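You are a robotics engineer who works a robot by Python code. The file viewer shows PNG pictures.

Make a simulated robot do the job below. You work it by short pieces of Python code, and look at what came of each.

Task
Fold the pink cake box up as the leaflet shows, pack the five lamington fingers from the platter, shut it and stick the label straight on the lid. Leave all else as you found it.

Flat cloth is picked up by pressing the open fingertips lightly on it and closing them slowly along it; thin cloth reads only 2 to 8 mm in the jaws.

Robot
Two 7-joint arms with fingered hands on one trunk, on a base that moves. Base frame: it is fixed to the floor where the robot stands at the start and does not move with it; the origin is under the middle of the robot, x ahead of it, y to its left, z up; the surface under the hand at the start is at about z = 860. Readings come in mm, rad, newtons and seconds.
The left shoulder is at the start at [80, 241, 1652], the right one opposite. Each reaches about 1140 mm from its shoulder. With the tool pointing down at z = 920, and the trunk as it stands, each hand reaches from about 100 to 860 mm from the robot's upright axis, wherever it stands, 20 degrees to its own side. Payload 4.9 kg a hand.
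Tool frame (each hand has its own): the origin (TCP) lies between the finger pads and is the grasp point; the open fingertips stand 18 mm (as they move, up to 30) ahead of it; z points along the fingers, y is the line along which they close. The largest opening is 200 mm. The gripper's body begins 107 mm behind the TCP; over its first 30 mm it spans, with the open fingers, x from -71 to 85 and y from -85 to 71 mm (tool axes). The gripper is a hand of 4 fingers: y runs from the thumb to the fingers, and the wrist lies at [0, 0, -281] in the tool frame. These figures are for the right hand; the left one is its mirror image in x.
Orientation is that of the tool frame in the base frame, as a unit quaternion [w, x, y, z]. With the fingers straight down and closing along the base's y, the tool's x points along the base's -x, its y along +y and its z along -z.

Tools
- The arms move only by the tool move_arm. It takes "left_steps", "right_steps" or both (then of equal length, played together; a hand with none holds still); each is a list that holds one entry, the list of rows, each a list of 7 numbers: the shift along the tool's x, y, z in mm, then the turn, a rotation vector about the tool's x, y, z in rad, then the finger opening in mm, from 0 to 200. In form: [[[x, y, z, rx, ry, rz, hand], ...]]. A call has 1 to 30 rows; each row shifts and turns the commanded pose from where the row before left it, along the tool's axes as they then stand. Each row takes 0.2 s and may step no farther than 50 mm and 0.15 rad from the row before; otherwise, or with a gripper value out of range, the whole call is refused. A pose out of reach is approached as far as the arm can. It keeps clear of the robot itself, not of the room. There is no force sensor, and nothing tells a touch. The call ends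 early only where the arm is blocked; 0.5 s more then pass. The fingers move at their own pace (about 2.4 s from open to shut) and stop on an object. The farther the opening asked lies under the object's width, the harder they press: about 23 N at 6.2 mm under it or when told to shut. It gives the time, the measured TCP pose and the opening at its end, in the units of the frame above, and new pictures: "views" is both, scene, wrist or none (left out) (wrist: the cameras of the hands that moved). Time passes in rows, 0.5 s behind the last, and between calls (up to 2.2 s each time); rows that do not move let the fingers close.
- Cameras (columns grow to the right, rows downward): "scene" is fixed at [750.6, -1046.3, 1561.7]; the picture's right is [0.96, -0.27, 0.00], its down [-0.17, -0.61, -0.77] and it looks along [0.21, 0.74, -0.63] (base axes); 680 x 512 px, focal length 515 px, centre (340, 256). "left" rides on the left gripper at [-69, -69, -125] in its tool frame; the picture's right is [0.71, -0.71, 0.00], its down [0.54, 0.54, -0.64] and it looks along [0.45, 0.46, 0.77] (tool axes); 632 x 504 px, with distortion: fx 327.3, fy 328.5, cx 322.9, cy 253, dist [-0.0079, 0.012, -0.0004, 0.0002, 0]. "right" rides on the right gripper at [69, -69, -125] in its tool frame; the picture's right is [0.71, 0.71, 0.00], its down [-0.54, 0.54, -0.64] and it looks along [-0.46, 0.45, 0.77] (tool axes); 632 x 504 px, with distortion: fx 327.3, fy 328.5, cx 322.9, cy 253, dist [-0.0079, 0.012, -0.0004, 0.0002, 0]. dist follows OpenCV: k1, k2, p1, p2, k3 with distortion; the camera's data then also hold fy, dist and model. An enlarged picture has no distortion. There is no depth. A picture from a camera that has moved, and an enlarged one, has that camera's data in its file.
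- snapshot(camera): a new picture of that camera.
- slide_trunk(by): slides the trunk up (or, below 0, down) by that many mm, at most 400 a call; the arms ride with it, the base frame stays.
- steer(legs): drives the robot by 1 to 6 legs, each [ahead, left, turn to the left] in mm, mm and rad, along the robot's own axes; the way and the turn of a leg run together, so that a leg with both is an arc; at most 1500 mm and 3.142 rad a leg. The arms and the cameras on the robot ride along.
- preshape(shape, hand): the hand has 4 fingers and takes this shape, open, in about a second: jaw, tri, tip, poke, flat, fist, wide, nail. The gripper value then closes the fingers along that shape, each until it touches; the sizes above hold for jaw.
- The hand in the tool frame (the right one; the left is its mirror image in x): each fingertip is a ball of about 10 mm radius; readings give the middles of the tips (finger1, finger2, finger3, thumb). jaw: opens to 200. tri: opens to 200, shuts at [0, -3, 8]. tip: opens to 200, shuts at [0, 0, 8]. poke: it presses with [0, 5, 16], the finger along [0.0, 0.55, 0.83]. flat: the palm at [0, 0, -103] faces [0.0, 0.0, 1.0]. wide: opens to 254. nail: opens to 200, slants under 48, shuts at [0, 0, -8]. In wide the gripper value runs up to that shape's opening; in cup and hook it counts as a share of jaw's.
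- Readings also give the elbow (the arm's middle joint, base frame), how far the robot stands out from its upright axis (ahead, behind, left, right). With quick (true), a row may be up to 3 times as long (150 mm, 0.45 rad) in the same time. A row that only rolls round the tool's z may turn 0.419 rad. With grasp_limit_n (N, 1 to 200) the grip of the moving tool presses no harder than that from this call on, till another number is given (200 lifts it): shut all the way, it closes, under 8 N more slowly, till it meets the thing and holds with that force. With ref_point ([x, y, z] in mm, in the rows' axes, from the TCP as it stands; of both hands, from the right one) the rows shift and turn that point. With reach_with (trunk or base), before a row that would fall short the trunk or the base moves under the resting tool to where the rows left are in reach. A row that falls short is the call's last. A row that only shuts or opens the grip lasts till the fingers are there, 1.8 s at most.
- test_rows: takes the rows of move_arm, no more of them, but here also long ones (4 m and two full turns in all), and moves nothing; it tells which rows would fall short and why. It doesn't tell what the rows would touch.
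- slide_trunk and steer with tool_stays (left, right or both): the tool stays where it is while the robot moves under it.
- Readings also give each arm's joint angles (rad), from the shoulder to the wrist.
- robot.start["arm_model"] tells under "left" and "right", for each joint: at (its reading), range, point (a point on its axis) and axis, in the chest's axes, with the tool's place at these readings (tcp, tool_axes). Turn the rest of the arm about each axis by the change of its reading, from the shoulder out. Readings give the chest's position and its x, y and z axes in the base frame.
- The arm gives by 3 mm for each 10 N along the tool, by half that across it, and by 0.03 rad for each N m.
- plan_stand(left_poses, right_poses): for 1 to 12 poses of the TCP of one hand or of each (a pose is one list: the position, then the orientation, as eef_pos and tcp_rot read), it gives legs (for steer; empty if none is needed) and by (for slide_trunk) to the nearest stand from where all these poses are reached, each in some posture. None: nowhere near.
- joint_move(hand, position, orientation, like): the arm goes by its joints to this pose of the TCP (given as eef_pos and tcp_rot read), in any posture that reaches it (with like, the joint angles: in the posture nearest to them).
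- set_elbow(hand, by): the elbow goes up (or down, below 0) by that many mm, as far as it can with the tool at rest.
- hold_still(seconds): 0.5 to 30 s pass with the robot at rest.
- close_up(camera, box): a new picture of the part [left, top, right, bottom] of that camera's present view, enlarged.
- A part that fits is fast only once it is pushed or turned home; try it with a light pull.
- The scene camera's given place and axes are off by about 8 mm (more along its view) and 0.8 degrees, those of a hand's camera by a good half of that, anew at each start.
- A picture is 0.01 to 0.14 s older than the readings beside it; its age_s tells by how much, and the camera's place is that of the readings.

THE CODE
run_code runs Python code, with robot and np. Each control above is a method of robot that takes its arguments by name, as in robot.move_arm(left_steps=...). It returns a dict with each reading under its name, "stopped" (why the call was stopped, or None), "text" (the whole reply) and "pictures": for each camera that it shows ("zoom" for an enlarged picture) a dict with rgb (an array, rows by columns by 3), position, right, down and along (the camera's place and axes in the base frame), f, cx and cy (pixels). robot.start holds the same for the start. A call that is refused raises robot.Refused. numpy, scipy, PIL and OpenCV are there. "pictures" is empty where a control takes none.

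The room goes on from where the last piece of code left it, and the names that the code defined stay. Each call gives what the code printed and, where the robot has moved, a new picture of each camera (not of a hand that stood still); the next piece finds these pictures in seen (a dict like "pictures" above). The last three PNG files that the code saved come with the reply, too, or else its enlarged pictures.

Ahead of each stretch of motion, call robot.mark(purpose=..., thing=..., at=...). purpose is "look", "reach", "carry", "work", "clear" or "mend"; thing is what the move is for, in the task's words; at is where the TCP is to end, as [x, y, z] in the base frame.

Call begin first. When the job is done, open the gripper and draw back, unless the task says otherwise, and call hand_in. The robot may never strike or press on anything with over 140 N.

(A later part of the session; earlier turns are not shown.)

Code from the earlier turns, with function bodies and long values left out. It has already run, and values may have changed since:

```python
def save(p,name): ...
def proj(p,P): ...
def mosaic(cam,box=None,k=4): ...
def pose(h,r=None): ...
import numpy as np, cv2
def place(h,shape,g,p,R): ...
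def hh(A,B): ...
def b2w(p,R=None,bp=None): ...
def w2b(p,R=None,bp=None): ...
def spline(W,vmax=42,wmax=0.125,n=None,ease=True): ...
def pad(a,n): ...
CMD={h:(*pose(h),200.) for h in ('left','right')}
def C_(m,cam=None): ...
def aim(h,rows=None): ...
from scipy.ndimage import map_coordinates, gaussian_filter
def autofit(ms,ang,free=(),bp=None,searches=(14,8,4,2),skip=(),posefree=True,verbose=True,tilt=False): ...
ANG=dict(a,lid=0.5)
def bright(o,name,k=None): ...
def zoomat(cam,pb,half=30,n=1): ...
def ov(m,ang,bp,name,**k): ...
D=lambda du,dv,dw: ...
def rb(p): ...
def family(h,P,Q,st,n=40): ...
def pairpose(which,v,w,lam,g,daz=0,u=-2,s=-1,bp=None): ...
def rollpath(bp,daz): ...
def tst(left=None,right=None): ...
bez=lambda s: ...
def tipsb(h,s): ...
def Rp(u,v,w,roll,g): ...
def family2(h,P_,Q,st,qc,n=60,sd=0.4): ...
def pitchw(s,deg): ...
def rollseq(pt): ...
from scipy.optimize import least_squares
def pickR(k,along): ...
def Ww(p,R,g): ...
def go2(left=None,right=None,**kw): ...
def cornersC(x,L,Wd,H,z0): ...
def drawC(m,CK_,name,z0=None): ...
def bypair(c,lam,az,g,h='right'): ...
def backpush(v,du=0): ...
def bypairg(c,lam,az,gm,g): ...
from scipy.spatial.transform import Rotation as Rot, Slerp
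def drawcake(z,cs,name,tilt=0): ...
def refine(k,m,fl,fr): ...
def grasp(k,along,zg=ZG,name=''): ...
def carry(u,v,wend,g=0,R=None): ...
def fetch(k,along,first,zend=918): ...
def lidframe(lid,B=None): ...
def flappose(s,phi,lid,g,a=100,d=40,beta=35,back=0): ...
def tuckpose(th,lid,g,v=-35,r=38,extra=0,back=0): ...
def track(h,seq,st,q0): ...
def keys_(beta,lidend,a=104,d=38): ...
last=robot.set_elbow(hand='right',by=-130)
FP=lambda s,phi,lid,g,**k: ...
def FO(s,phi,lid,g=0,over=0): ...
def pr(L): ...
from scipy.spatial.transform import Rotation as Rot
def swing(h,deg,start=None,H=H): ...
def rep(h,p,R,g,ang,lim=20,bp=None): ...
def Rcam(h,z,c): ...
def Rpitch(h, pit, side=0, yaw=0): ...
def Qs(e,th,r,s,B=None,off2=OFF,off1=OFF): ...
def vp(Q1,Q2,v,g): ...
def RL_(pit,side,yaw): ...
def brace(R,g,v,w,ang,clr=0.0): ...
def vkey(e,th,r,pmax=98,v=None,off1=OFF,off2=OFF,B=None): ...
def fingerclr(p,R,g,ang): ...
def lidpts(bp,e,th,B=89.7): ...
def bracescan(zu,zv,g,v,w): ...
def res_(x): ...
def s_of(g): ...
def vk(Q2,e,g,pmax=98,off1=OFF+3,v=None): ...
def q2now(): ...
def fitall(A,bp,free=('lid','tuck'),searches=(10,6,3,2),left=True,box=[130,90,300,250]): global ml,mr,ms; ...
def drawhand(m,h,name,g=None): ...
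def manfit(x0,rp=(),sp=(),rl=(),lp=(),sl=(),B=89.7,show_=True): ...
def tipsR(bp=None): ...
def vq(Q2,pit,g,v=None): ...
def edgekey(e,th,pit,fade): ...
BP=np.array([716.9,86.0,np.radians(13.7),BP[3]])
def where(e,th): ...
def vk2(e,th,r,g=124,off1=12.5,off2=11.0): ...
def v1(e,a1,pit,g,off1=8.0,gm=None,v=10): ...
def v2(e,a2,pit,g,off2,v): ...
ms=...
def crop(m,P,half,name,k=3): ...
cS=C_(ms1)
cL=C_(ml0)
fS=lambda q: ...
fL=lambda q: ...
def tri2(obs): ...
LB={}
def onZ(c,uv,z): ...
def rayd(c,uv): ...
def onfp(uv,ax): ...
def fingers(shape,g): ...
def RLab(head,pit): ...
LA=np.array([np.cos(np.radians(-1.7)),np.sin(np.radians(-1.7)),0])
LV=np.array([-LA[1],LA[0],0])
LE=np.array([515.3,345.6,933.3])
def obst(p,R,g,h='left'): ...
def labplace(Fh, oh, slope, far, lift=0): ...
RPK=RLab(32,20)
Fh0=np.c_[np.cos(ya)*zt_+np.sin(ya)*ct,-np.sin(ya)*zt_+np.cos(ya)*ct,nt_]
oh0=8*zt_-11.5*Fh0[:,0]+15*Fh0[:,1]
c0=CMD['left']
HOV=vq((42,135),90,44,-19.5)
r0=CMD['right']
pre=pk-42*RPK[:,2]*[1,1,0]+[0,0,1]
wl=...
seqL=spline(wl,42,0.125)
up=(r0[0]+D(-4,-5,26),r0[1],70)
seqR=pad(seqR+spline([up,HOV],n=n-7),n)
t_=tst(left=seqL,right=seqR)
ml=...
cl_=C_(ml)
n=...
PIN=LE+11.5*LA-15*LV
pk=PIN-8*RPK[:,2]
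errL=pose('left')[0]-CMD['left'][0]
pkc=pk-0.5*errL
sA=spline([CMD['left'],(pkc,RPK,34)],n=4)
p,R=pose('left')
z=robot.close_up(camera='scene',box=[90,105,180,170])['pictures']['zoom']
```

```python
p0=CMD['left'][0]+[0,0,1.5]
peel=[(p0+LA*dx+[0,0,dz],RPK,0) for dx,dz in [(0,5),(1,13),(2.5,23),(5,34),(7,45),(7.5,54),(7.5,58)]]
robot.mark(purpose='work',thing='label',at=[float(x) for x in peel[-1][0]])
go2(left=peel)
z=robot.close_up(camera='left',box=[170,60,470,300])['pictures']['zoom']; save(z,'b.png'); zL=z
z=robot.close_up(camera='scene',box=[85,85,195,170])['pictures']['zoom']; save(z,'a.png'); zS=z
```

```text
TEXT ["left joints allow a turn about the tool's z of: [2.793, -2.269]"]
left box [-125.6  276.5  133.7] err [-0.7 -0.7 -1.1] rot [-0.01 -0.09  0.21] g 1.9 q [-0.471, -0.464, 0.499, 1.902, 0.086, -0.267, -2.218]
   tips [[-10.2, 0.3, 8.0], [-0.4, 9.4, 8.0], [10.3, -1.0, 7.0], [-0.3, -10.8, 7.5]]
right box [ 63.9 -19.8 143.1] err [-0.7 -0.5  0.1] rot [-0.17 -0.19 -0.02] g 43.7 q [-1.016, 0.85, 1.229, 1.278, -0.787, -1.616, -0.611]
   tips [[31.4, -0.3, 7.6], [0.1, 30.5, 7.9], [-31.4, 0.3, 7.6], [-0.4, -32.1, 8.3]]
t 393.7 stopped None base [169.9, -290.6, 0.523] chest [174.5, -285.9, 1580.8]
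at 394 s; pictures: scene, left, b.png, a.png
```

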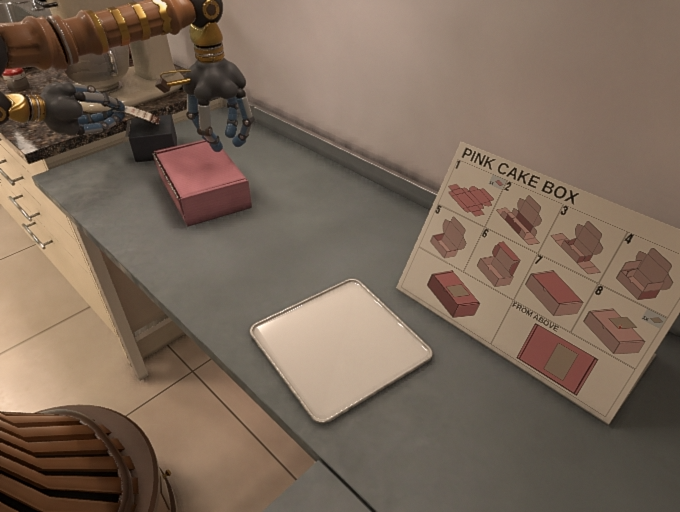

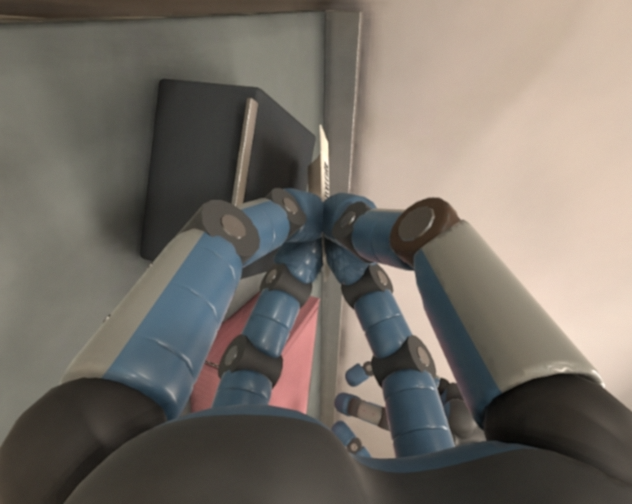

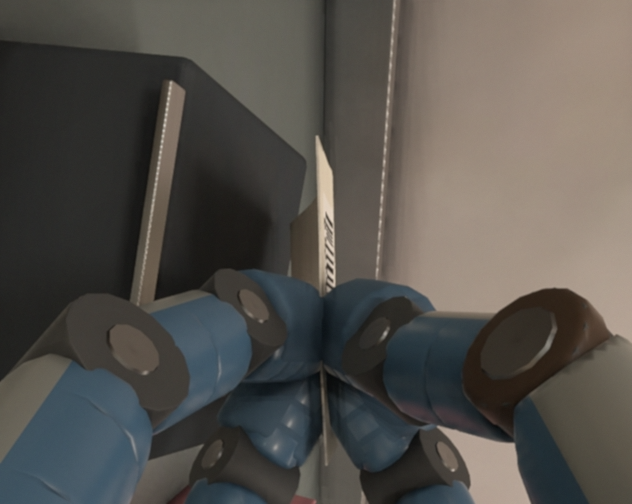

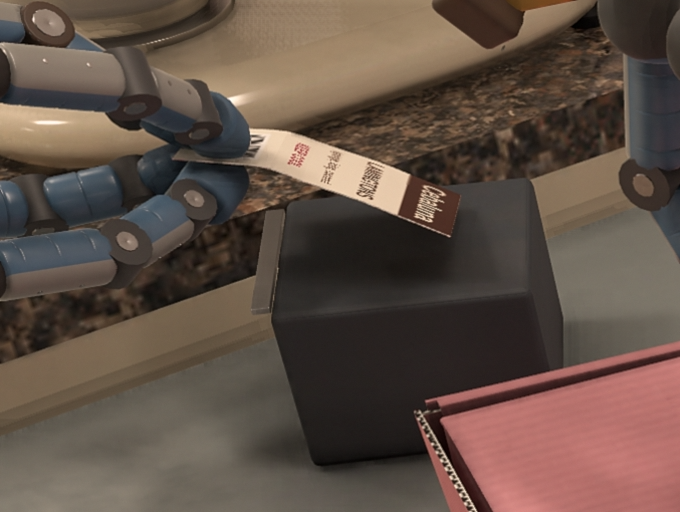

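```python
def cal(z,cam):
    z=dict(z); z['cam']=cam
    if cam!='scene': z['pk']=pose(cam) if isinstance(ml.get('pk'),tuple) else ml.get('pk')
    return C_(z)
print(type(ml['pk']),ml['pk'])
ml=mosaic('left',[170,60,470,300],4); ms=mosaic('scene',[100,90,180,140],8) ; save(ml,'b.png'); save(ms,'a.png'); print(ml['rgb'].shape,ms['rgb'].shape)
```

```text
Traceback (most recent call last):
  File "code292", line 5, in <module>
    print(type(ml['pk']),ml['pk'])
               ~~^^^^^^
KeyError: 'pk'
at 394 s; pictures: none, as the robot has not moved
```

```python
ml=mosaic('left',[240,90,400,300],4); ms=mosaic('scene',[100,90,180,140],8) ; save(ml,'b.png'); save(ms,'a.png'); print(ml['rgb'].shape,ms['rgb'].shape)
```

```text
(840, 640, 3) (400, 640, 3)
at 394 s; pictures: b.png, a.png
```

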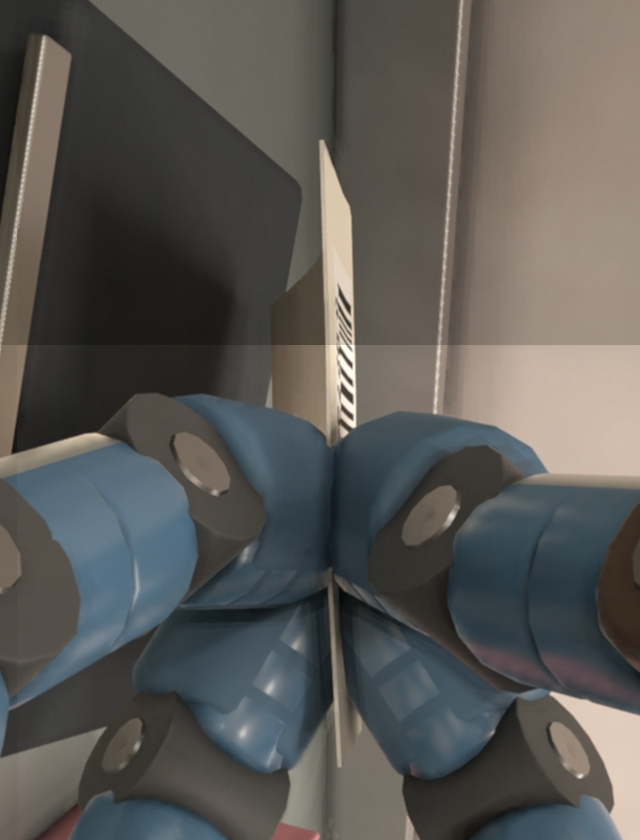

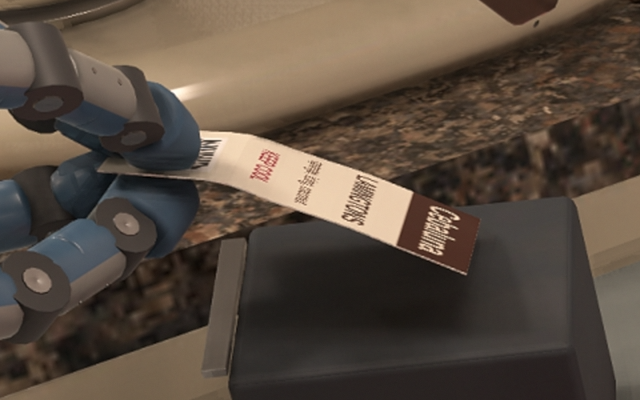

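```python
cs_=C_(ms); cl_=C_(ml)
LLEN=114.; LW=38.
def labpt(x,a,l):
    R=Rot.from_euler('ZYX',x[3:6],degrees=True).as_matrix(); L1,b1,b2=x[6:9]; L2=(LLEN-L1)/2
    q=np.zeros(3); ang=0
    for seg,bd in [(L1,0),(L2,b1),(L2,b2)]:
        ang+=np.radians(bd); s=min(a,seg); q+=s*np.array([np.cos(ang),0,-np.sin(ang)]); a-=s
        if a<=1e-9: break
    q[1]=l; return x[:3]+R@q
obsL=[(cs_,0,-1,(98,169)),(cs_,'b',-1,(207,181)),(cs_,'b',1,(247,132)),(cs_,114,-1,(467,275)),(cs_,114,1,(478,221)),(cs_,91.2,-1,(396,246)),(cs_,91.2,1,(413,192)),(cl_,0,1,(322,141)),(cl_,0,-1,(339,767)),(cl_,'b',1,(350,206)),(cl_,114,1,(272,307))]
def resl(x):
    r=[]
    for c,a,s,q in obsL:
        P=labpt(x,x[6] if a=='b' else a,s*LW); d=(P-c['position'])@c['along']; r+=list((np.array(proj(c,P)).ravel()[:2]-q)*d/c['f']*(0.4 if a=='b' else 1))
    return np.array(r)
so=least_squares(resl,[523,345,990,-2,15,-10,38,20,3]); xl=so.x; print(xl.round(1),so.fun.round(1))
for a_ in [0,xl[6],114]:
    print([labpt(xl,a_,s*LW).round(1) for s in(-1,1)])
p,R=pose('left'); Fw=Rot.from_euler('ZYX',xl[3:6],degrees=True).as_matrix(); Fh=R.T@Fw; oh=R.T@(xl[:3]-p); print(Fh.round(3),oh.round(1)); print(Fh0.round(3),oh0.round(1))
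```

```text
[523.6 343.5 992.1  -3.6  11.2 -11.6  34.7  15.4   2.6] [-0.5  0.1  0.9 -0.1 -0.9 -0.3 -0.  -0.7  0.9 -0.5 -0.  -0.3  0.   0.2  0.9 -0.4 -0.8  0.6  0.   0.3 -1.4  0.1]
[array([522.7, 306.2, 999.6]), array([524.5, 380.7, 984.6])]
[array([556.7, 304.1, 992.9]), array([558.4, 378.6, 977.8])]
[array([626.4, 295. , 956.2]), array([628.1, 369.5, 941.1])]
[[ 0.47 -0.58  0.67]
 [ 0.34 -0.58 -0.74]
 [ 0.81  0.58 -0.07]] [-13.5 -12.2   7.7]
[[ 0.39 -0.59  0.71]
 [ 0.39 -0.59 -0.71]
 [ 0.83  0.56  0.  ]] [-13.3 -13.3   6.8]
at 394 s; pictures: none, as the robot has not moved
```

```python
ms=mosaic('scene',[130,120,280,240],5); mr=mosaic('right',None,2)
ANG.update(lid=90.3,tuck=88,F=85,B=89.7)
a,b=autofit([ms,mr],ANG,free=('F',),bp=BP,searches=(8,5,3,2),skip=('flL','flR','tuck','eFL','eFR','eBL','eBR','iL','iR'))
ov(ms,a,b,'a.png',only=['F','B','lid','oL','oR','sL','sR']); ov(mr,a,b,'c.png',only=['F','B','lid','oL','oR','sL','sR']); print(BP,b)
```

```text
shift [  0.35 -22.18  -1.61] pose [715.31  63.35] 12.09 {'F': (85.0, 40.0)} n [17, 0] rms 0.3 camerr [[-0. -0.  0.]
 [ 0.  0.  0.]]
[714.96  85.53   0.24 861.86] [715.31  63.35   0.21 861.86]
at 394 s; pictures: a.png, c.png
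```

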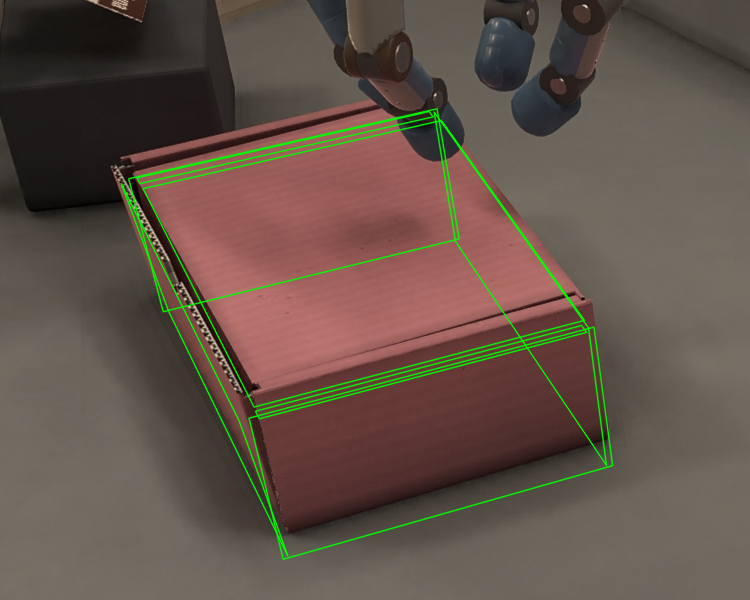

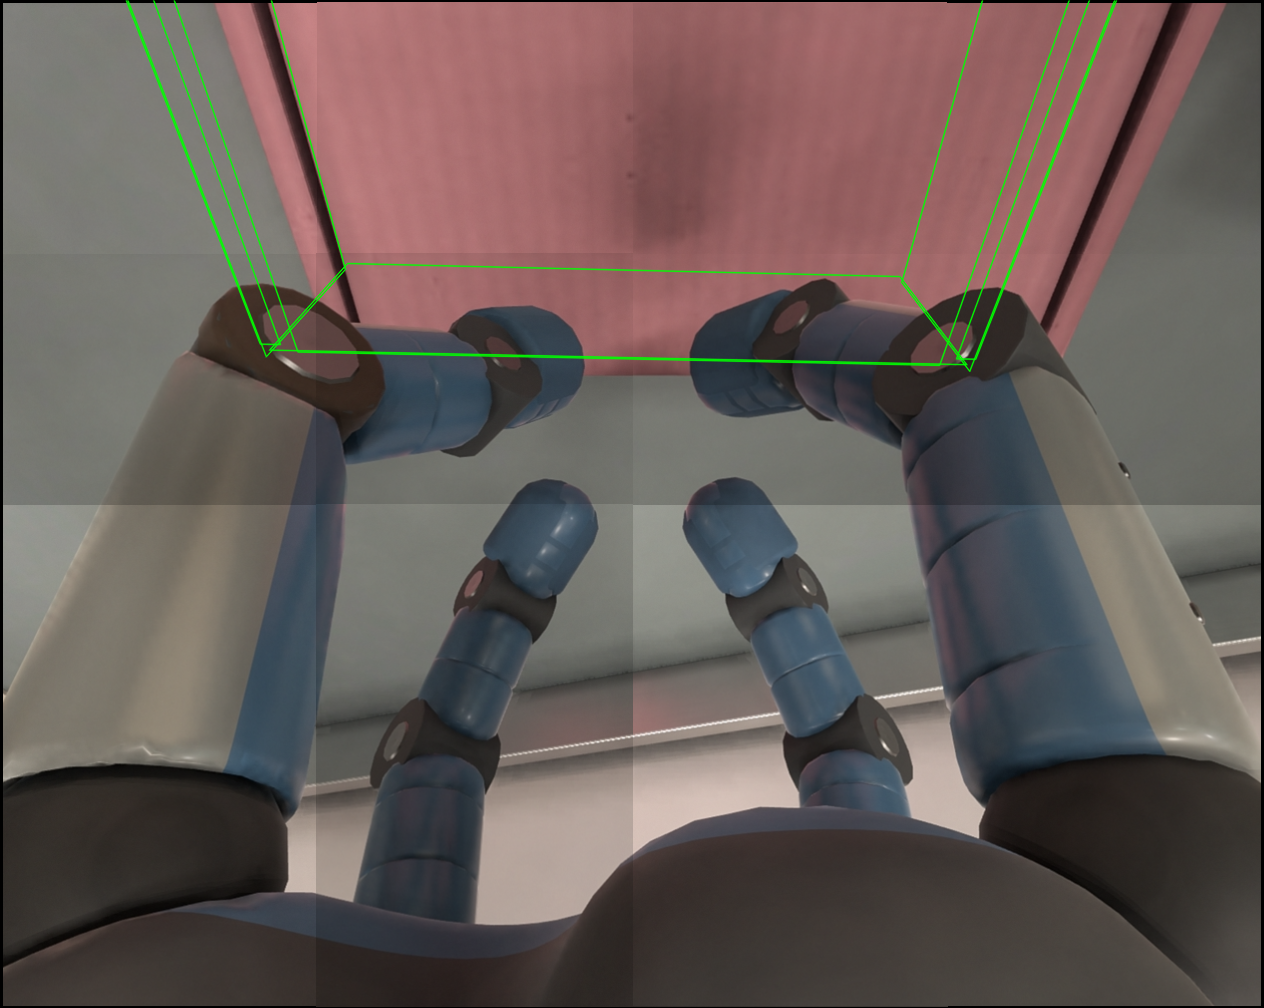

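```python
cs_=C_(ms); cr_=C_(mr)
def resb(x,ws=0.5):
    bp=np.array([x[0],x[1],np.radians(x[2]),BP[3]]); r=[]
    for q,v in [((259,3),-108.9),((352,320),-108.9),((1184,3),108.9),((1047,325),108.9)]:
        r.append(w2b(onZ(cr_,q,BP[3]+x[3]),None,bp)[1]-v)
    r.append(w2b(onZ(cr_,(640,375),BP[3]+x[3]),None,bp)[0]-78)
    for q,P in [((290,531),(-77,-118.7,-1.5)),((609,439),(77,-118.7,-1.5)),((593,302),(77,-118.7,77)),((122,158),(-75.5,118.7,77))]:
        Pw=b2w(np.array(P,float),None,bp); d=(Pw-cs_['position'])@cs_['along']; r+=list(ws*(np.array(proj(cs_,Pw)).ravel()[:2]-q)*d/cs_['f'])
    return np.array(r)
so=least_squares(resb,[715,85.5,13.7,77]); print(so.x.round(2),so.fun.round(1))
BP=np.array([so.x[0],so.x[1],np.radians(so.x[2]),BP[3]]); WL=so.x[3]
WL=77.0
def labpose(s1,near,yaw=0,roll=0):
    Fb=Rot.from_euler('ZYX',[yaw,s1,roll],degrees=True).as_matrix(); R=Fb@Fh.T
    return b2w(np.array(near,float)-R@oh,R,BP)
for s1 in [12,17,22,27]:
    for h_ in [34,38,42]:
        p_,R_=labpose(s1,[-50,-19.5,WL+h_]); print(s1,h_,[min(rep('left',p_,R_,g,ANG,50).values()) for g in (0,14)])
```

```text
[713.28  86.91  13.73  76.51] [ 0.8 -0.7  0.5  0.4 -0.9 -0.5  0.4 -0.5 -0.3 -1.2 -1.6 -0.3 -1.2]
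12 34 [(-9.6, 'f2_1'), (-13.3, 'f2_1')]
12 38 [(-5.6, 'f2_1'), (-9.3, 'f2_1')]
12 42 [(-1.6, 'f2_1'), (-5.3, 'f2_1')]
17 34 [(-8.0, 'f2_1'), (-11.8, 'f2_1')]
17 38 [(-4.0, 'f2_1'), (-7.8, 'f2_1')]
17 42 [(0.0, 'f2_1'), (-3.8, 'f2_1')]
22 34 [(-6.2, 'f2_1'), (-10.0, 'f2_1')]
22 38 [(-2.2, 'f2_1'), (-6.0, 'f2_1')]
22 42 [(1.8, 'f2_1'), (-2.0, 'f2_1')]
27 34 [(-4.0, 'f2_1'), (-8.4, 'f2_1')]
27 38 [(-0.1, 'f2_1'), (-4.4, 'f2_1')]
27 42 [(3.9, 'f2_1'), (-0.4, 'f2_1')]
at 394 s; pictures: none, as the robot has not moved
```

```python
S1=20
hv=(*labpose(S1,[-39.7,-19.5,WL+68]),0)
c0=CMD['left']; Rm=Slerp([0,1],Rot.from_matrix([c0[1],hv[1]]))
wl=[c0,(c0[0]+[2,-22,18],Rm(0.12).as_matrix(),0),((c0[0]+hv[0])/2+[-12,-10,22],Rm(0.55).as_matrix(),0),(hv[0]+D(-16,28,8),Rm(0.95).as_matrix(),0),hv]
seqL=spline(wl,36,0.1); print(len(seqL))
SR=place('right','jaw',44,*pose('right'))
def labworld(p,R,b1=15,b2=2.6):
    F=R@Fh; x=np.r_[p+R@oh,Rot.from_matrix(F).as_euler('ZYX',degrees=True),35,b1,b2]
    return np.array([labpt(x,a_,l_) for a_ in np.linspace(0,114,12) for l_ in np.linspace(-38,38,7)])
for p,R,g in seqL:
    Pl=labworld(p,R); print(p.round(),'low',Pl[:,2].min().round(),'toR',round((np.linalg.norm(Pl[:,None]-SR[0][None,:,:3],axis=2)-SR[0][None,:,3]).min()),hh(place('left','jaw',0,p,R),SR)[0])
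dn=(*labpose(S1,[-47.5,-19.5,WL+45.5]),0); pinR=vq((46,WL+13),90,44,-19.5)
print(hh(place('left','jaw',0,*dn[:2]),place('right','jaw',44,*pinR[:2])))
t_=tst(left=seqL+[dn,dn],right=[CMD['right']]*(len(seqL)+1)+[pinR]); print(t_)
if t_.startswith('every'):
    robot.mark(purpose='carry',thing='label',at=[float(x) for x in dn[0]])
    go2(left=seqL)
    mr=mosaic('right',None,2); save(mr,'c.png'); ms=mosaic('scene',[140,120,260,210],6); save(ms,'a.png')
```

```text
12
[ 529.  314. 1008.] low 953.0 toR 197 222.0
[ 532.  292. 1016.] low 961.0 toR 178 204.8
[ 542.  265. 1019.] low 964.0 toR 153 179.7
[ 558.  236. 1022.] low 965.0 toR 125 151.0
[ 576.  207. 1023.] low 966.0 toR 96 121.2
[ 593.  178. 1023.] low 966.0 toR 70 92.4
[ 609.  150. 1023.] low 965.0 toR 46 68.3
[ 625.  123. 1021.] low 963.0 toR 30 51.8
[ 642.   96. 1018.] low 961.0 toR 25 43.5
[ 661.   70. 1015.] low 957.0 toR 22 41.3
[ 678.   51. 1010.] low 952.0 toR 19 22.7
[ 688.   41. 1006.] low 948.0 toR 18 14.8
(20.6, 'f3_2', 'f4_1')
every row is in reach
TEXT ["left joints allow a turn about the tool's z of: [1.745, -4.189]"]
left box [-36.9 -39.4 143.4] err [-1.2 -0.9 -0.6] rot [ 0.05 -0.03 -0.23] g 1.6 q [0.073, -0.129, -0.805, 1.686, -1.267, -1.14, -1.244]
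   tips [[-10.2, 0.3, 8.0], [0.8, 9.3, 7.9], [10.3, -1.0, 7.0], [-0.3, -10.8, 7.5]]
right box [ 65.2 -21.8 143.2] err [-0.6 -0.7  0.2] rot [-0.09 -0.33 -0.02] g 43.7 q [-1.019, 0.848, 1.229, 1.279, -0.789, -1.616, -0.609]
   tips [[31.4, -0.3, 7.6], [0.1, 30.5, 7.9], [-31.4, 0.3, 7.6], [-0.4, -32.1, 8.3]]
t 397.0 stopped None base [169.9, -290.6, 0.523] chest [176.1, -285.5, 1581.2]
at 397 s; pictures: scene, left, c.png, a.png
```

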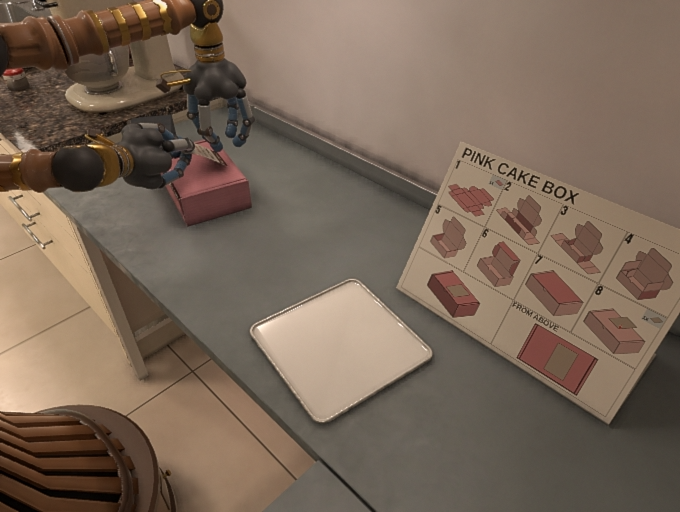

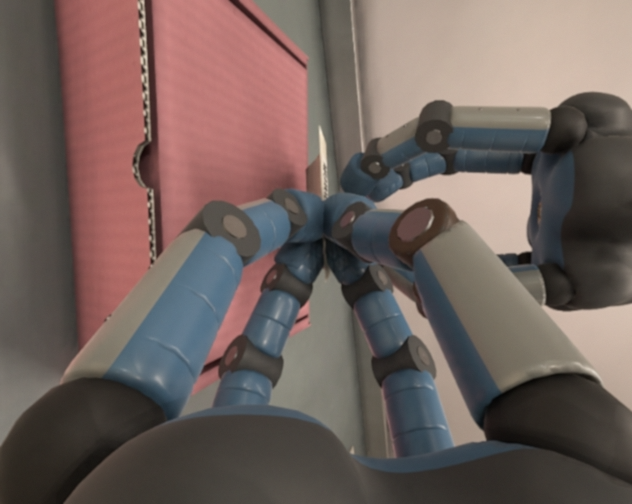

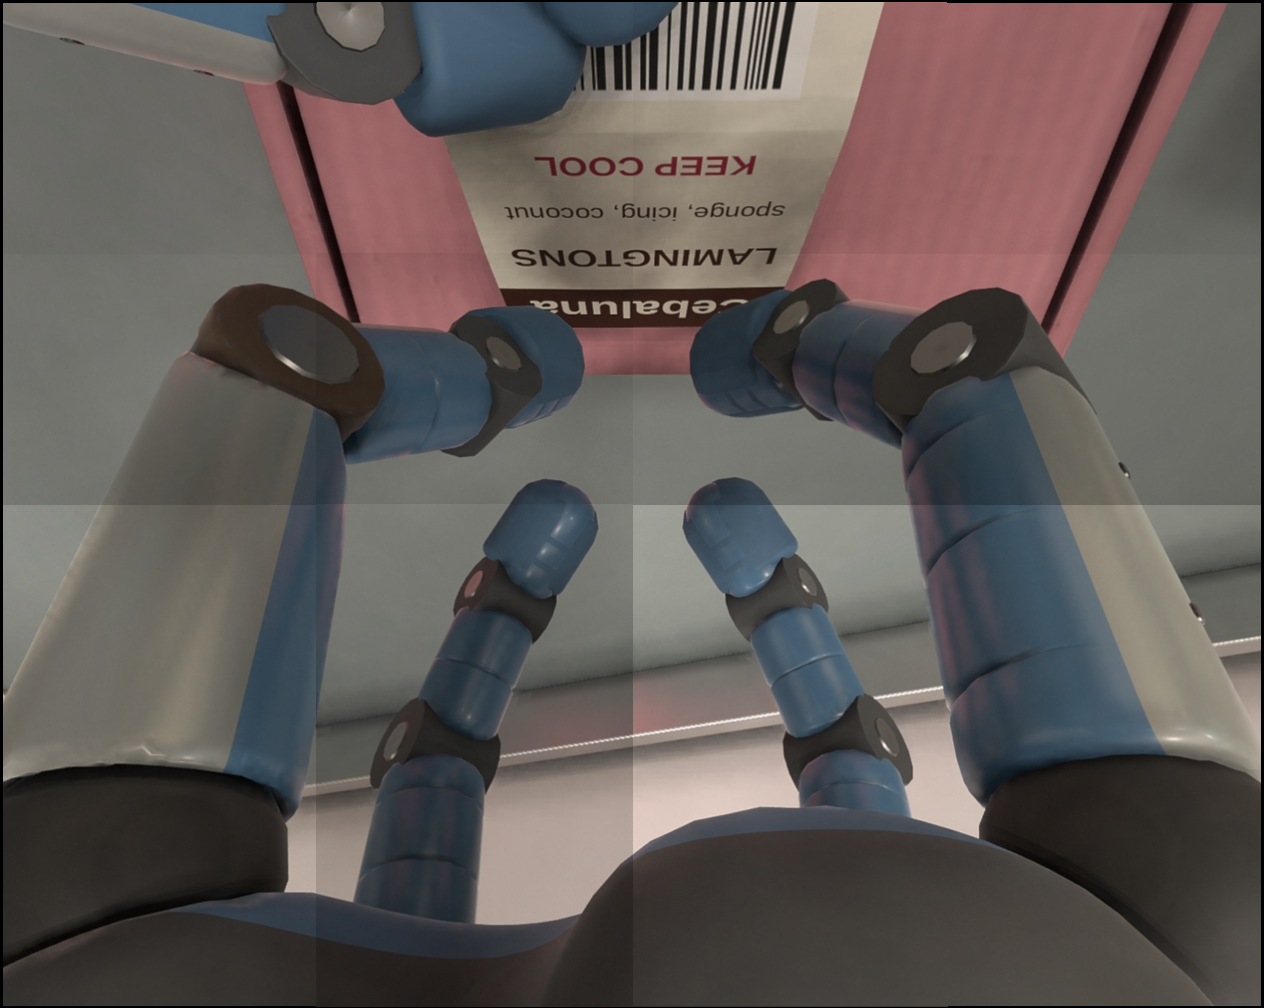

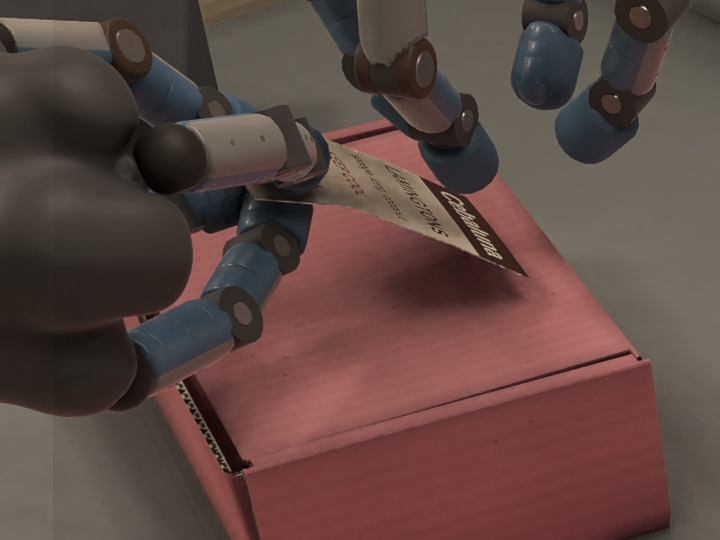

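```python
cs_=C_(ms); cr_=C_(mr)
obsL=[(cs_,0,-1,(255,199)),(cs_,'b',-1,(354,207)),(cs_,114,-1,(528,277)),(cs_,91.2,-1,(476,256)),(cs_,91.2,1,(422,178)),(cr_,91.2,-1,(499,289)),(cr_,91.2,1,(786,289)),(cr_,'b',1,(853,131)),(cr_,'b',-1,(443,135))]
def resl2(x):
    r=list(resl(x))
    r.append((np.array(proj(cr_,labpt(x,114,0))).ravel()[1]-327)*0.3)
    a0,a1=[np.array(proj(cr_,labpt(x,a_,LW))).ravel()[:2] for a_ in (0,x[6])]; n=np.array([-(a1-a0)[1],(a1-a0)[0]]); r.append((np.array([885,3])-a0)@n/np.linalg.norm(n)*0.2)
    r.append((x[6]-35)*0.3)
    return np.array(r)
p,R=pose('left'); x0=np.r_[p+R@oh,Rot.from_matrix(R@Fh).as_euler('ZYX',degrees=True),35,15,2.6]; print(x0.round(1))
so=least_squares(resl2,x0); xl=so.x; print(xl.round(1),so.fun.round(1))
for a_ in [0,xl[6],114]: print([w2b(labpt(xl,a_,s*LW)).round(1) for s in(-1,1)])
print([w2b(onZ(cr_,q,BP[3]+76.5)).round(1) for q in [(352,320),(1047,325),(1184,3),(640,375)]])
```

```text
[ 678.3   57.7 1006.3   13.5   20.     0.    35.    15.     2.6]
[ 677.6   61.5 1004.3   12.2   16.9   -1.7   36.8   20.3    1.1] [-0.5  0.1 -0.  -0.5  1.  -0.   1.6 -0.2 -0.3 -0.9  0.1 -0.9 -0.8 -0.8 -0.1  0.1  0.1 -0.5 -0.6  0.7  0.6]
[array([-41.4, -54.2, 143.6]), array([-40. ,  21.7, 141.4])]
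[array([ -6.2, -55.2, 132.8]), array([ -4.8,  20.8, 130.7])]
[array([ 54.8, -57.6,  85.6]), array([56.2, 18.3, 83.5])]
[array([  57.1, -109.8,   76.5]), array([ 60. , 109. ,  76.5]), array([-20.9, 109.2,  76.5]), array([ 77. , -19.9,  76.5])]
at 397 s; pictures: none, as the robot has not moved
```

```python
far=b2w(np.array([55.5,-19.6,84.5])); Rbx=b2w(np.zeros(3),np.eye(3))[1]
Qc=Rbx@Rot.from_euler('ZX',[1.0,1.2],degrees=True).as_matrix()@Rbx.T
c0=CMD['left']; pc=far+Qc@(c0[0]-far); Rc=Qc@c0[1]
lay=[((c0[0]+pc)/2+D(0.7,0,-3),Slerp([0,1],Rot.from_matrix([c0[1],Rc]))(0.6).as_matrix(),0),(pc+D(1.5,0,-7.5),Rc,0),(pc+D(-1.2,0,-12),Rc,0),(pc+D(-4.2,0,-16.5),Rc,0),(pc+D(-5.8,0,-19),Rc,0),(pc+D(-5.8,0,-19),Rc,0),(pc+D(-5.8,0,-19),Rc,0)]
pinR=vq((46.5,94.5),90,44,-19.5); rr_=spline([CMD['right'],pinR],n=7)
print([min(rep('left',*lay[-1][:2],g,ANG,50).values()) for g in (0,10)],[hh(place('left','jaw',0,*a_[:2]),place('right','jaw',44,*b_[:2]))[0] for a_,b_ in zip(lay,rr_)])
t_=tst(left=lay,right=rr_); print(t_)
if t_.startswith('every'):
    robot.mark(purpose='carry',thing='label',at=[float(x) for x in lay[-1][0]])
    go2(left=lay,right=rr_)
    mr=mosaic('right',None,2); save(mr,'c.png'); ms=mosaic('scene',[140,120,260,210],6); save(ms,'a.png')
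```

```text
[(6.6, 'f2_1'), (3.8, 'f2_1')] [14.5, 13.2, 15.6, 18.6, 19.4, 18.3, 18.0]
every row is in reach
TEXT ["left joints allow a turn about the tool's z of: [1.745, -4.189]", "right joints allow a turn about the tool's z of: [3.665, -2.618]"]
left box [-41.5 -41.3 125.2] err [-0.6  0.2  0.6] rot [-0.11 -0.1   0.01] g 1.6 q [0.063, -0.112, -0.82, 1.618, -1.297, -1.171, -1.18]
   tips [[-10.2, 0.3, 8.0], [0.8, 9.3, 7.9], [10.3, -1.0, 7.0], [-0.3, -10.8, 7.5]]
right box [ 69.6 -20.  103.3] err [ 0.5 -0.4  0.8] rot [-0.17 -0.19 -0.06] g 43.7 q [-0.986, 0.836, 1.244, 1.18, -0.782, -1.529, -0.583]
   tips [[31.4, -0.3, 7.6], [0.1, 30.5, 7.9], [-31.4, 0.3, 7.6], [-0.4, -32.1, 8.3]]
t 398.7 stopped None base [169.9, -290.6, 0.523] chest [176.0, -285.7, 1581.6]
at 399 s; pictures: scene, right, left, c.png, a.png
```

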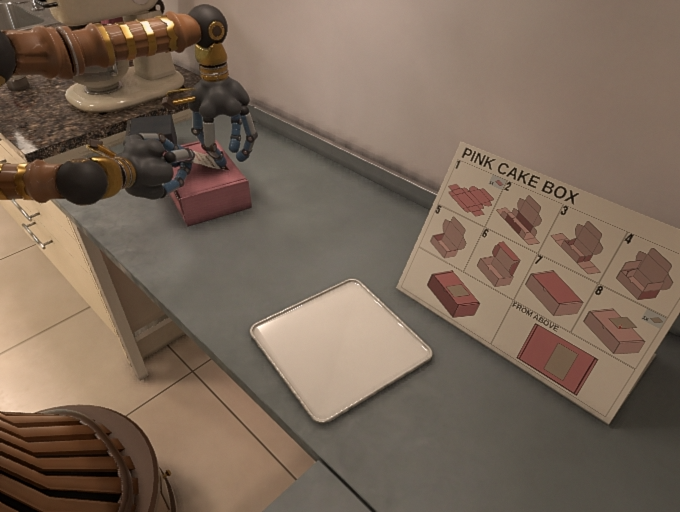

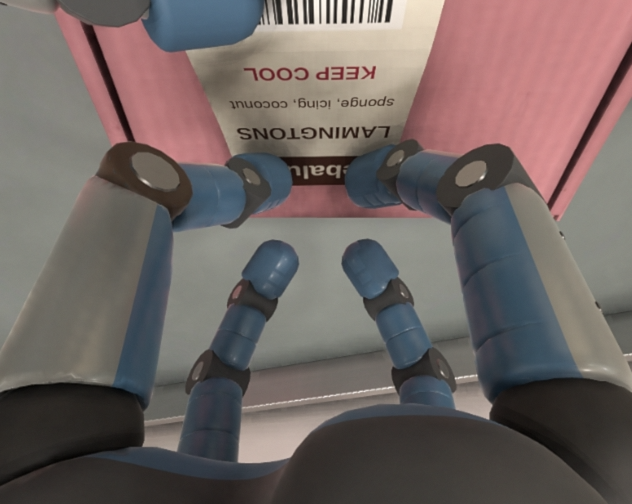

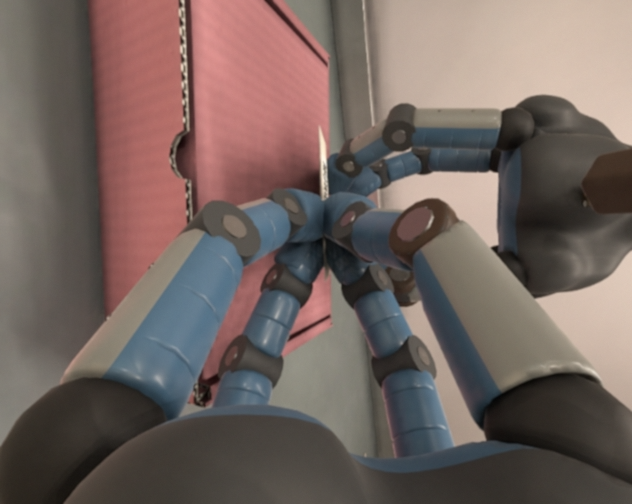

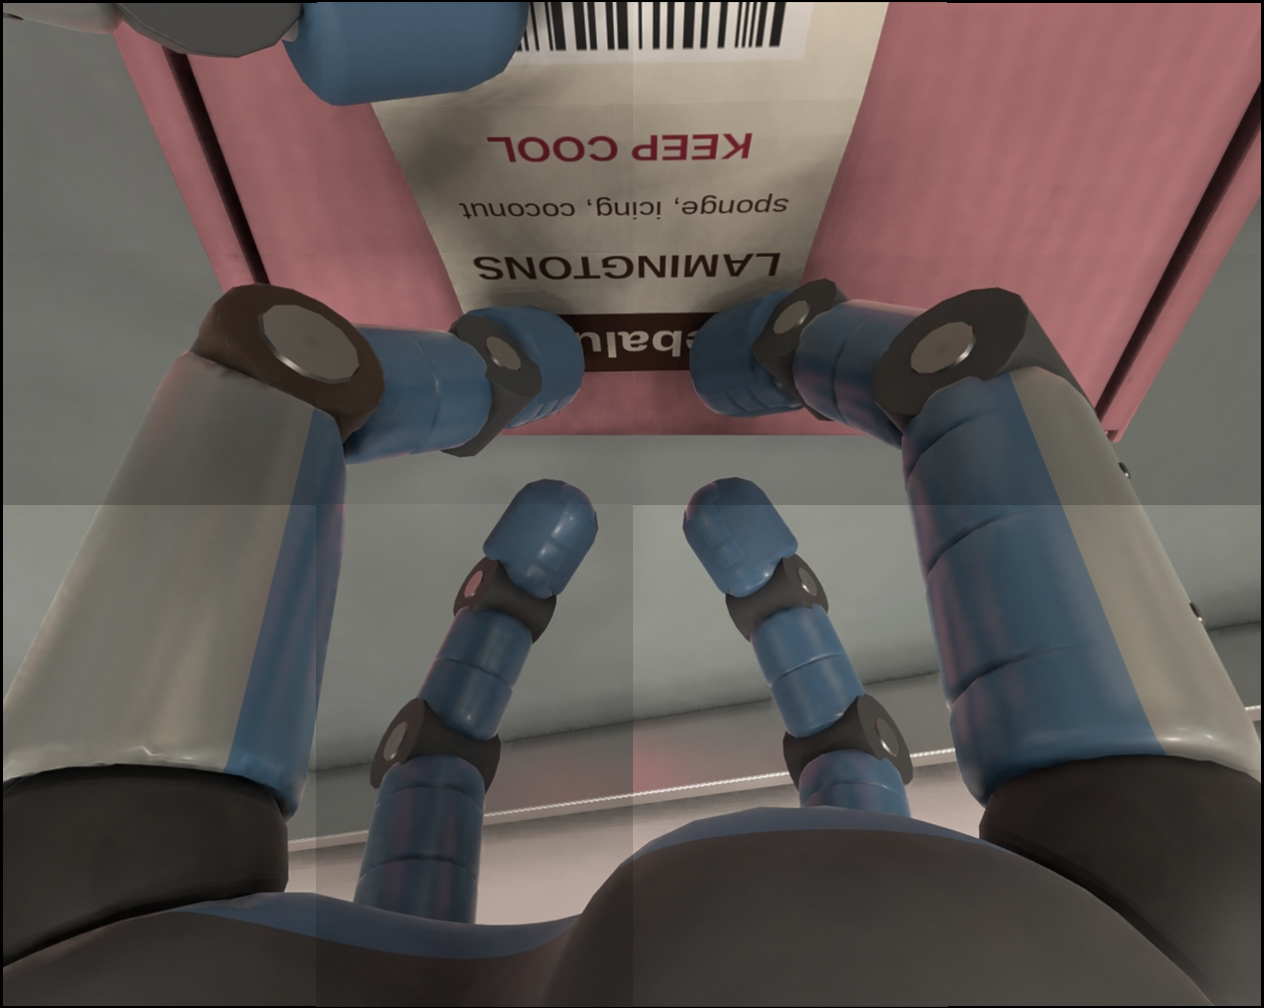

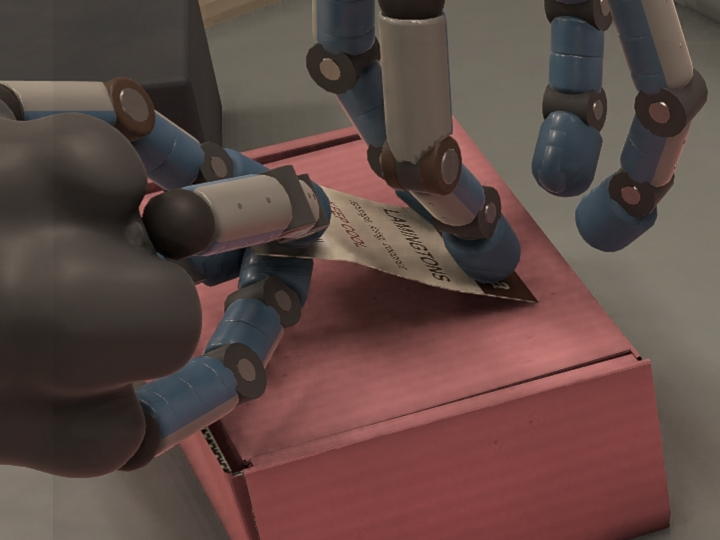

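```python
cr_=C_(mr); cs_=C_(ms)
im=mr['rgb'].astype(float)
def edgey(x,y0,y1,ch=0):
    col=gaussian_filter(im[y0:y1,x-3:x+4,ch].mean(1),0.8); g=np.abs(np.gradient(col)); i=int(g[2:-2].argmax())+2; w=g[i-2:i+3]; return y0+(np.arange(i-2,i+3)*w).sum()/w.sum()
def lineon(xs,y0,y1,w,ch=0):
    P=np.array([w2b(onZ(cr_,(x,edgey(x,y0,y1,ch)),BP[3]+w)) for x in xs]); k=np.polyfit(P[:,1],P[:,0],1); return round(np.degrees(np.arctan(-k[0])),2),P[:,0].mean().round(1),np.abs(np.polyval(k,P[:,1])-P[:,0]).max().round(2)
print('far edge',lineon(range(592,688,8),364,380,77.3))
print('border',lineon(range(570,700,10),305,322,83))
print('lid back',lineon(range(520,860,20),426,444,76.5))
print('corner',w2b(onZ(cs_,(538,303),BP[3]+77.3)).round(1))
```

```text
far edge (np.float64(0.89), np.float64(54.7), np.float64(0.04))
border (np.float64(0.75), np.float64(36.6), np.float64(0.02))
lid back (np.float64(-0.3), np.float64(75.0), np.float64(0.65))
corner [ 54.4 -63.7  77.3]
at 399 s; pictures: none, as the robot has not moved
```

```python
far=b2w(np.array([55.5,-21,77.3])); Qc=Rot.from_euler('Z',-1.1,degrees=True).as_matrix()
c0=CMD['left']; pc=far+Qc@(c0[0]-far)+D(0,0.8,0); Rc=Qc@c0[1]; zL_=Rc[:,2]
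PR=lambda w:vq((46.5,w),90,44,-19.5)
Lr=[(pc,Rc,0),(pc,Rc,12),(pc,Rc,12),(pc,Rc,12),(pc,Rc,12)]
Rr2=[PR(93.5),PR(93.5),PR(90),PR(86.5),PR(84.5)]
outL=[(pc-d*zL_+[0,0,up_],Rc,g) for d,up_,g in [(6,0,14),(16,0,16),(32,1,22),(58,5,30),(90,14,40),(118,24,50),(130,28,50)]]
Lr+=outL; Rr2+=[PR(84.5)]*len(outL)
print([min(rep('left',*x,ANG,80).values(),default=None) for x in Lr[4:9]])
t_=tst(left=Lr,right=Rr2); print(t_)
if t_.startswith('every'):
    robot.mark(purpose='work',thing='label',at=[float(x) for x in Rr2[-1][0]])
    go2(left=Lr,right=Rr2)
    mr=mosaic('right',None,2); save(mr,'c.png'); ms=mosaic('scene',[140,120,260,210],6); save(ms,'a.png')
```

```text
[(3.3, 'f2_1'), (4.7, 'f2_1'), (8.1, 'f2_1'), (13.3, 'f2_1'), (25.0, 'f2_1')]
every row is in reach
TEXT ["left joints allow a turn about the tool's z of: [1.745, -1.047]", "right joints allow a turn about the tool's z of: [3.665, -2.443]"]
left box [-138.8 -115.1  196. ] err [-0.9 -0.6  0.1] rot [-0.18  0.06 -0.09] g 51.8 q [0.0, -0.276, -0.913, 1.862, -1.401, -1.311, -1.286]
   tips [[-33.5, -0.2, 8.0], [0.7, 40.7, 7.8], [35.2, -0.8, 8.5], [0.3, -33.7, 8.0]]
right box [ 68.  -20.   95.6] err [-1.  -0.8  3.1] rot [-0.14 -0.08 -0.06] g 43.1 q [-0.977, 0.831, 1.243, 1.157, -0.777, -1.515, -0.574]
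   tips [[31.4, -0.3, 7.6], [0.1, 30.5, 7.9], [-31.4, 0.3, 7.6], [0.2, -31.2, 7.5]]
t 402.3 stopped None base [169.9, -290.6, 0.523] chest [175.7, -286.3, 1582.7]
at 404 s; pictures: scene, right, left, c.png, a.png
```

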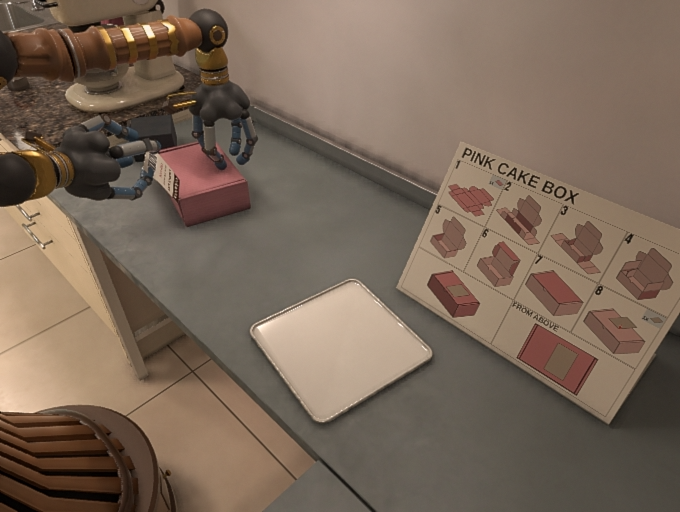

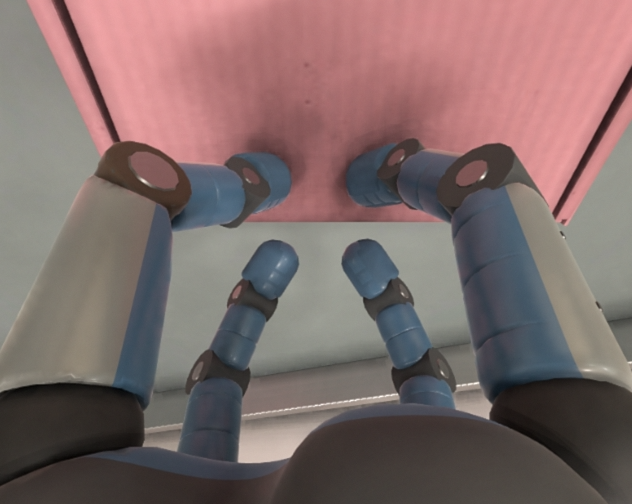

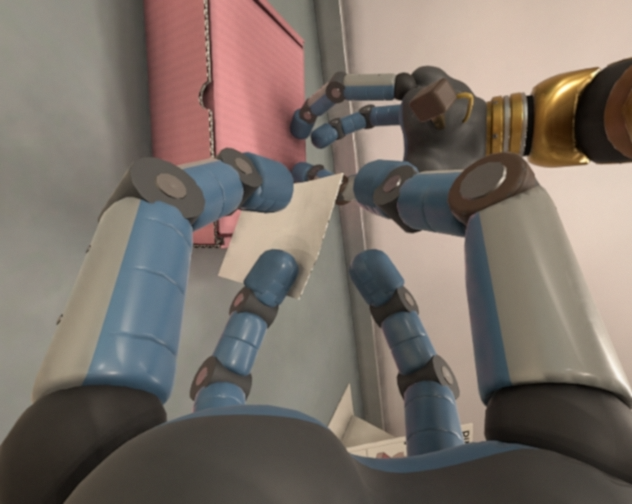

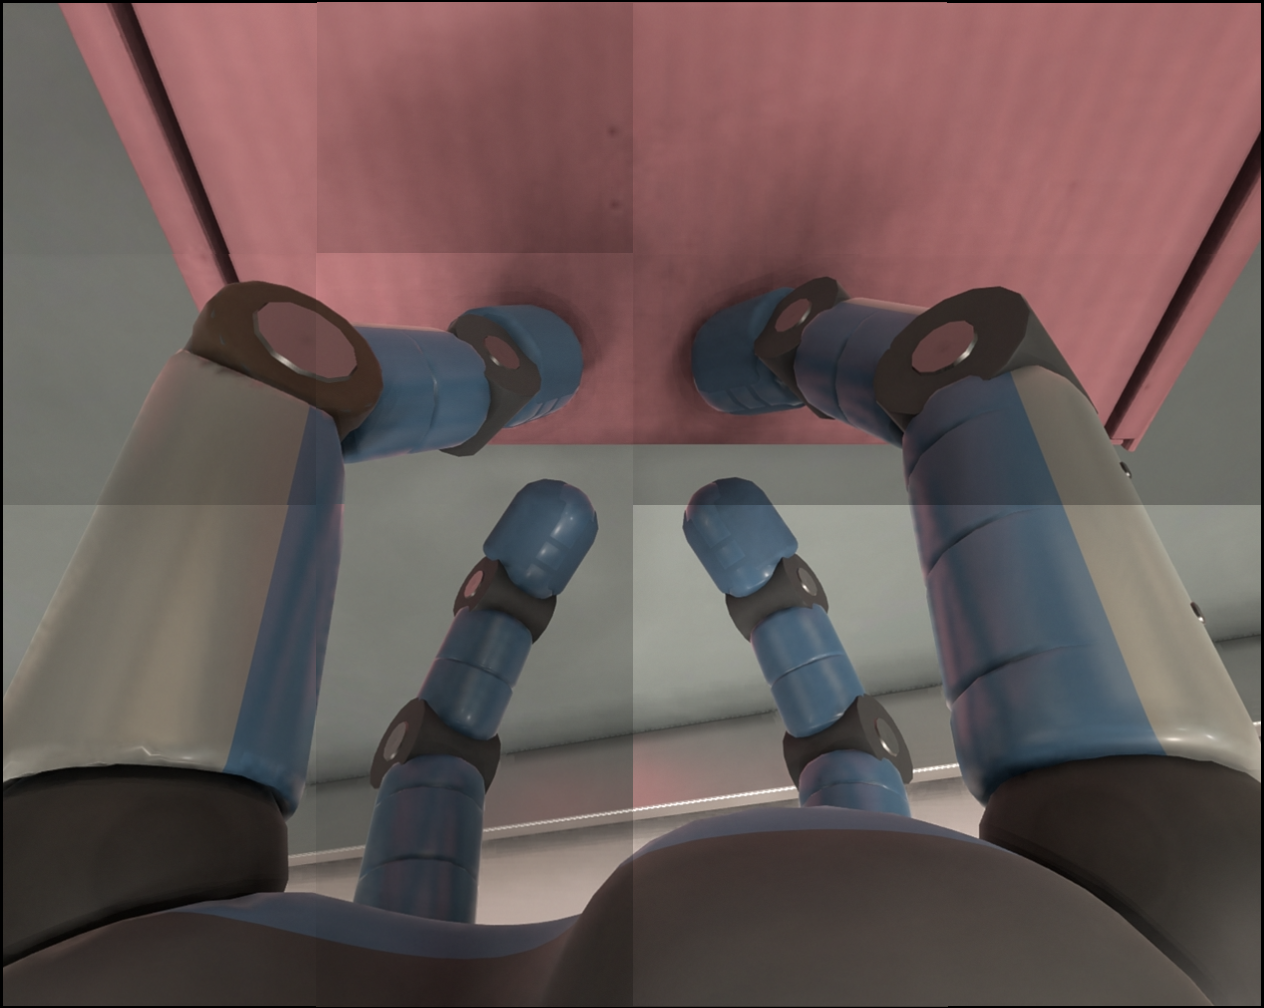

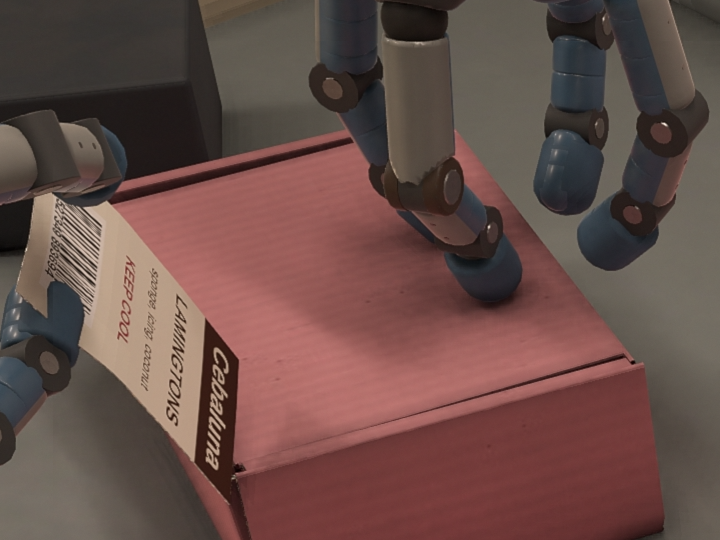

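```python
ms=mosaic('scene',[125,135,205,215],8); save(ms,'a.png'); ml=mosaic('left',[190,140,410,330],4); save(ml,'b.png')
p,R=pose('left'); cs_=C_(ms); cl_=C_(ml)
for t in last['left_fingertips']:
    P=p+R@np.array(t); print(w2b(P).round(1),np.array(proj(cs_,P)).ravel()[:2].round(),np.array(proj(cl_,P)).ravel()[:2].round())
print(aim('left')[1]['text'])
```

```text
[-155.2  -90.6  178.2] [ 26. 193.] [345. 218.]
[-129.8 -133.9  160.2] [186. 308.] [346. 544.]
[-109.  -130.4  209.9] [220. 103.] [722. 514.]
[-134.9  -91.6  221.3] [65. 20.] [747. 218.]
every row is in reach
left fingertips at the last pose, as now bent (base frame): [[583.0, -37.0, 1039.0], [617.0, -69.0, 1026.0], [638.0, -66.0, 1070.0], [603.0, -33.0, 1082.0]]
at 404 s; pictures: scene, a.png, b.png
```

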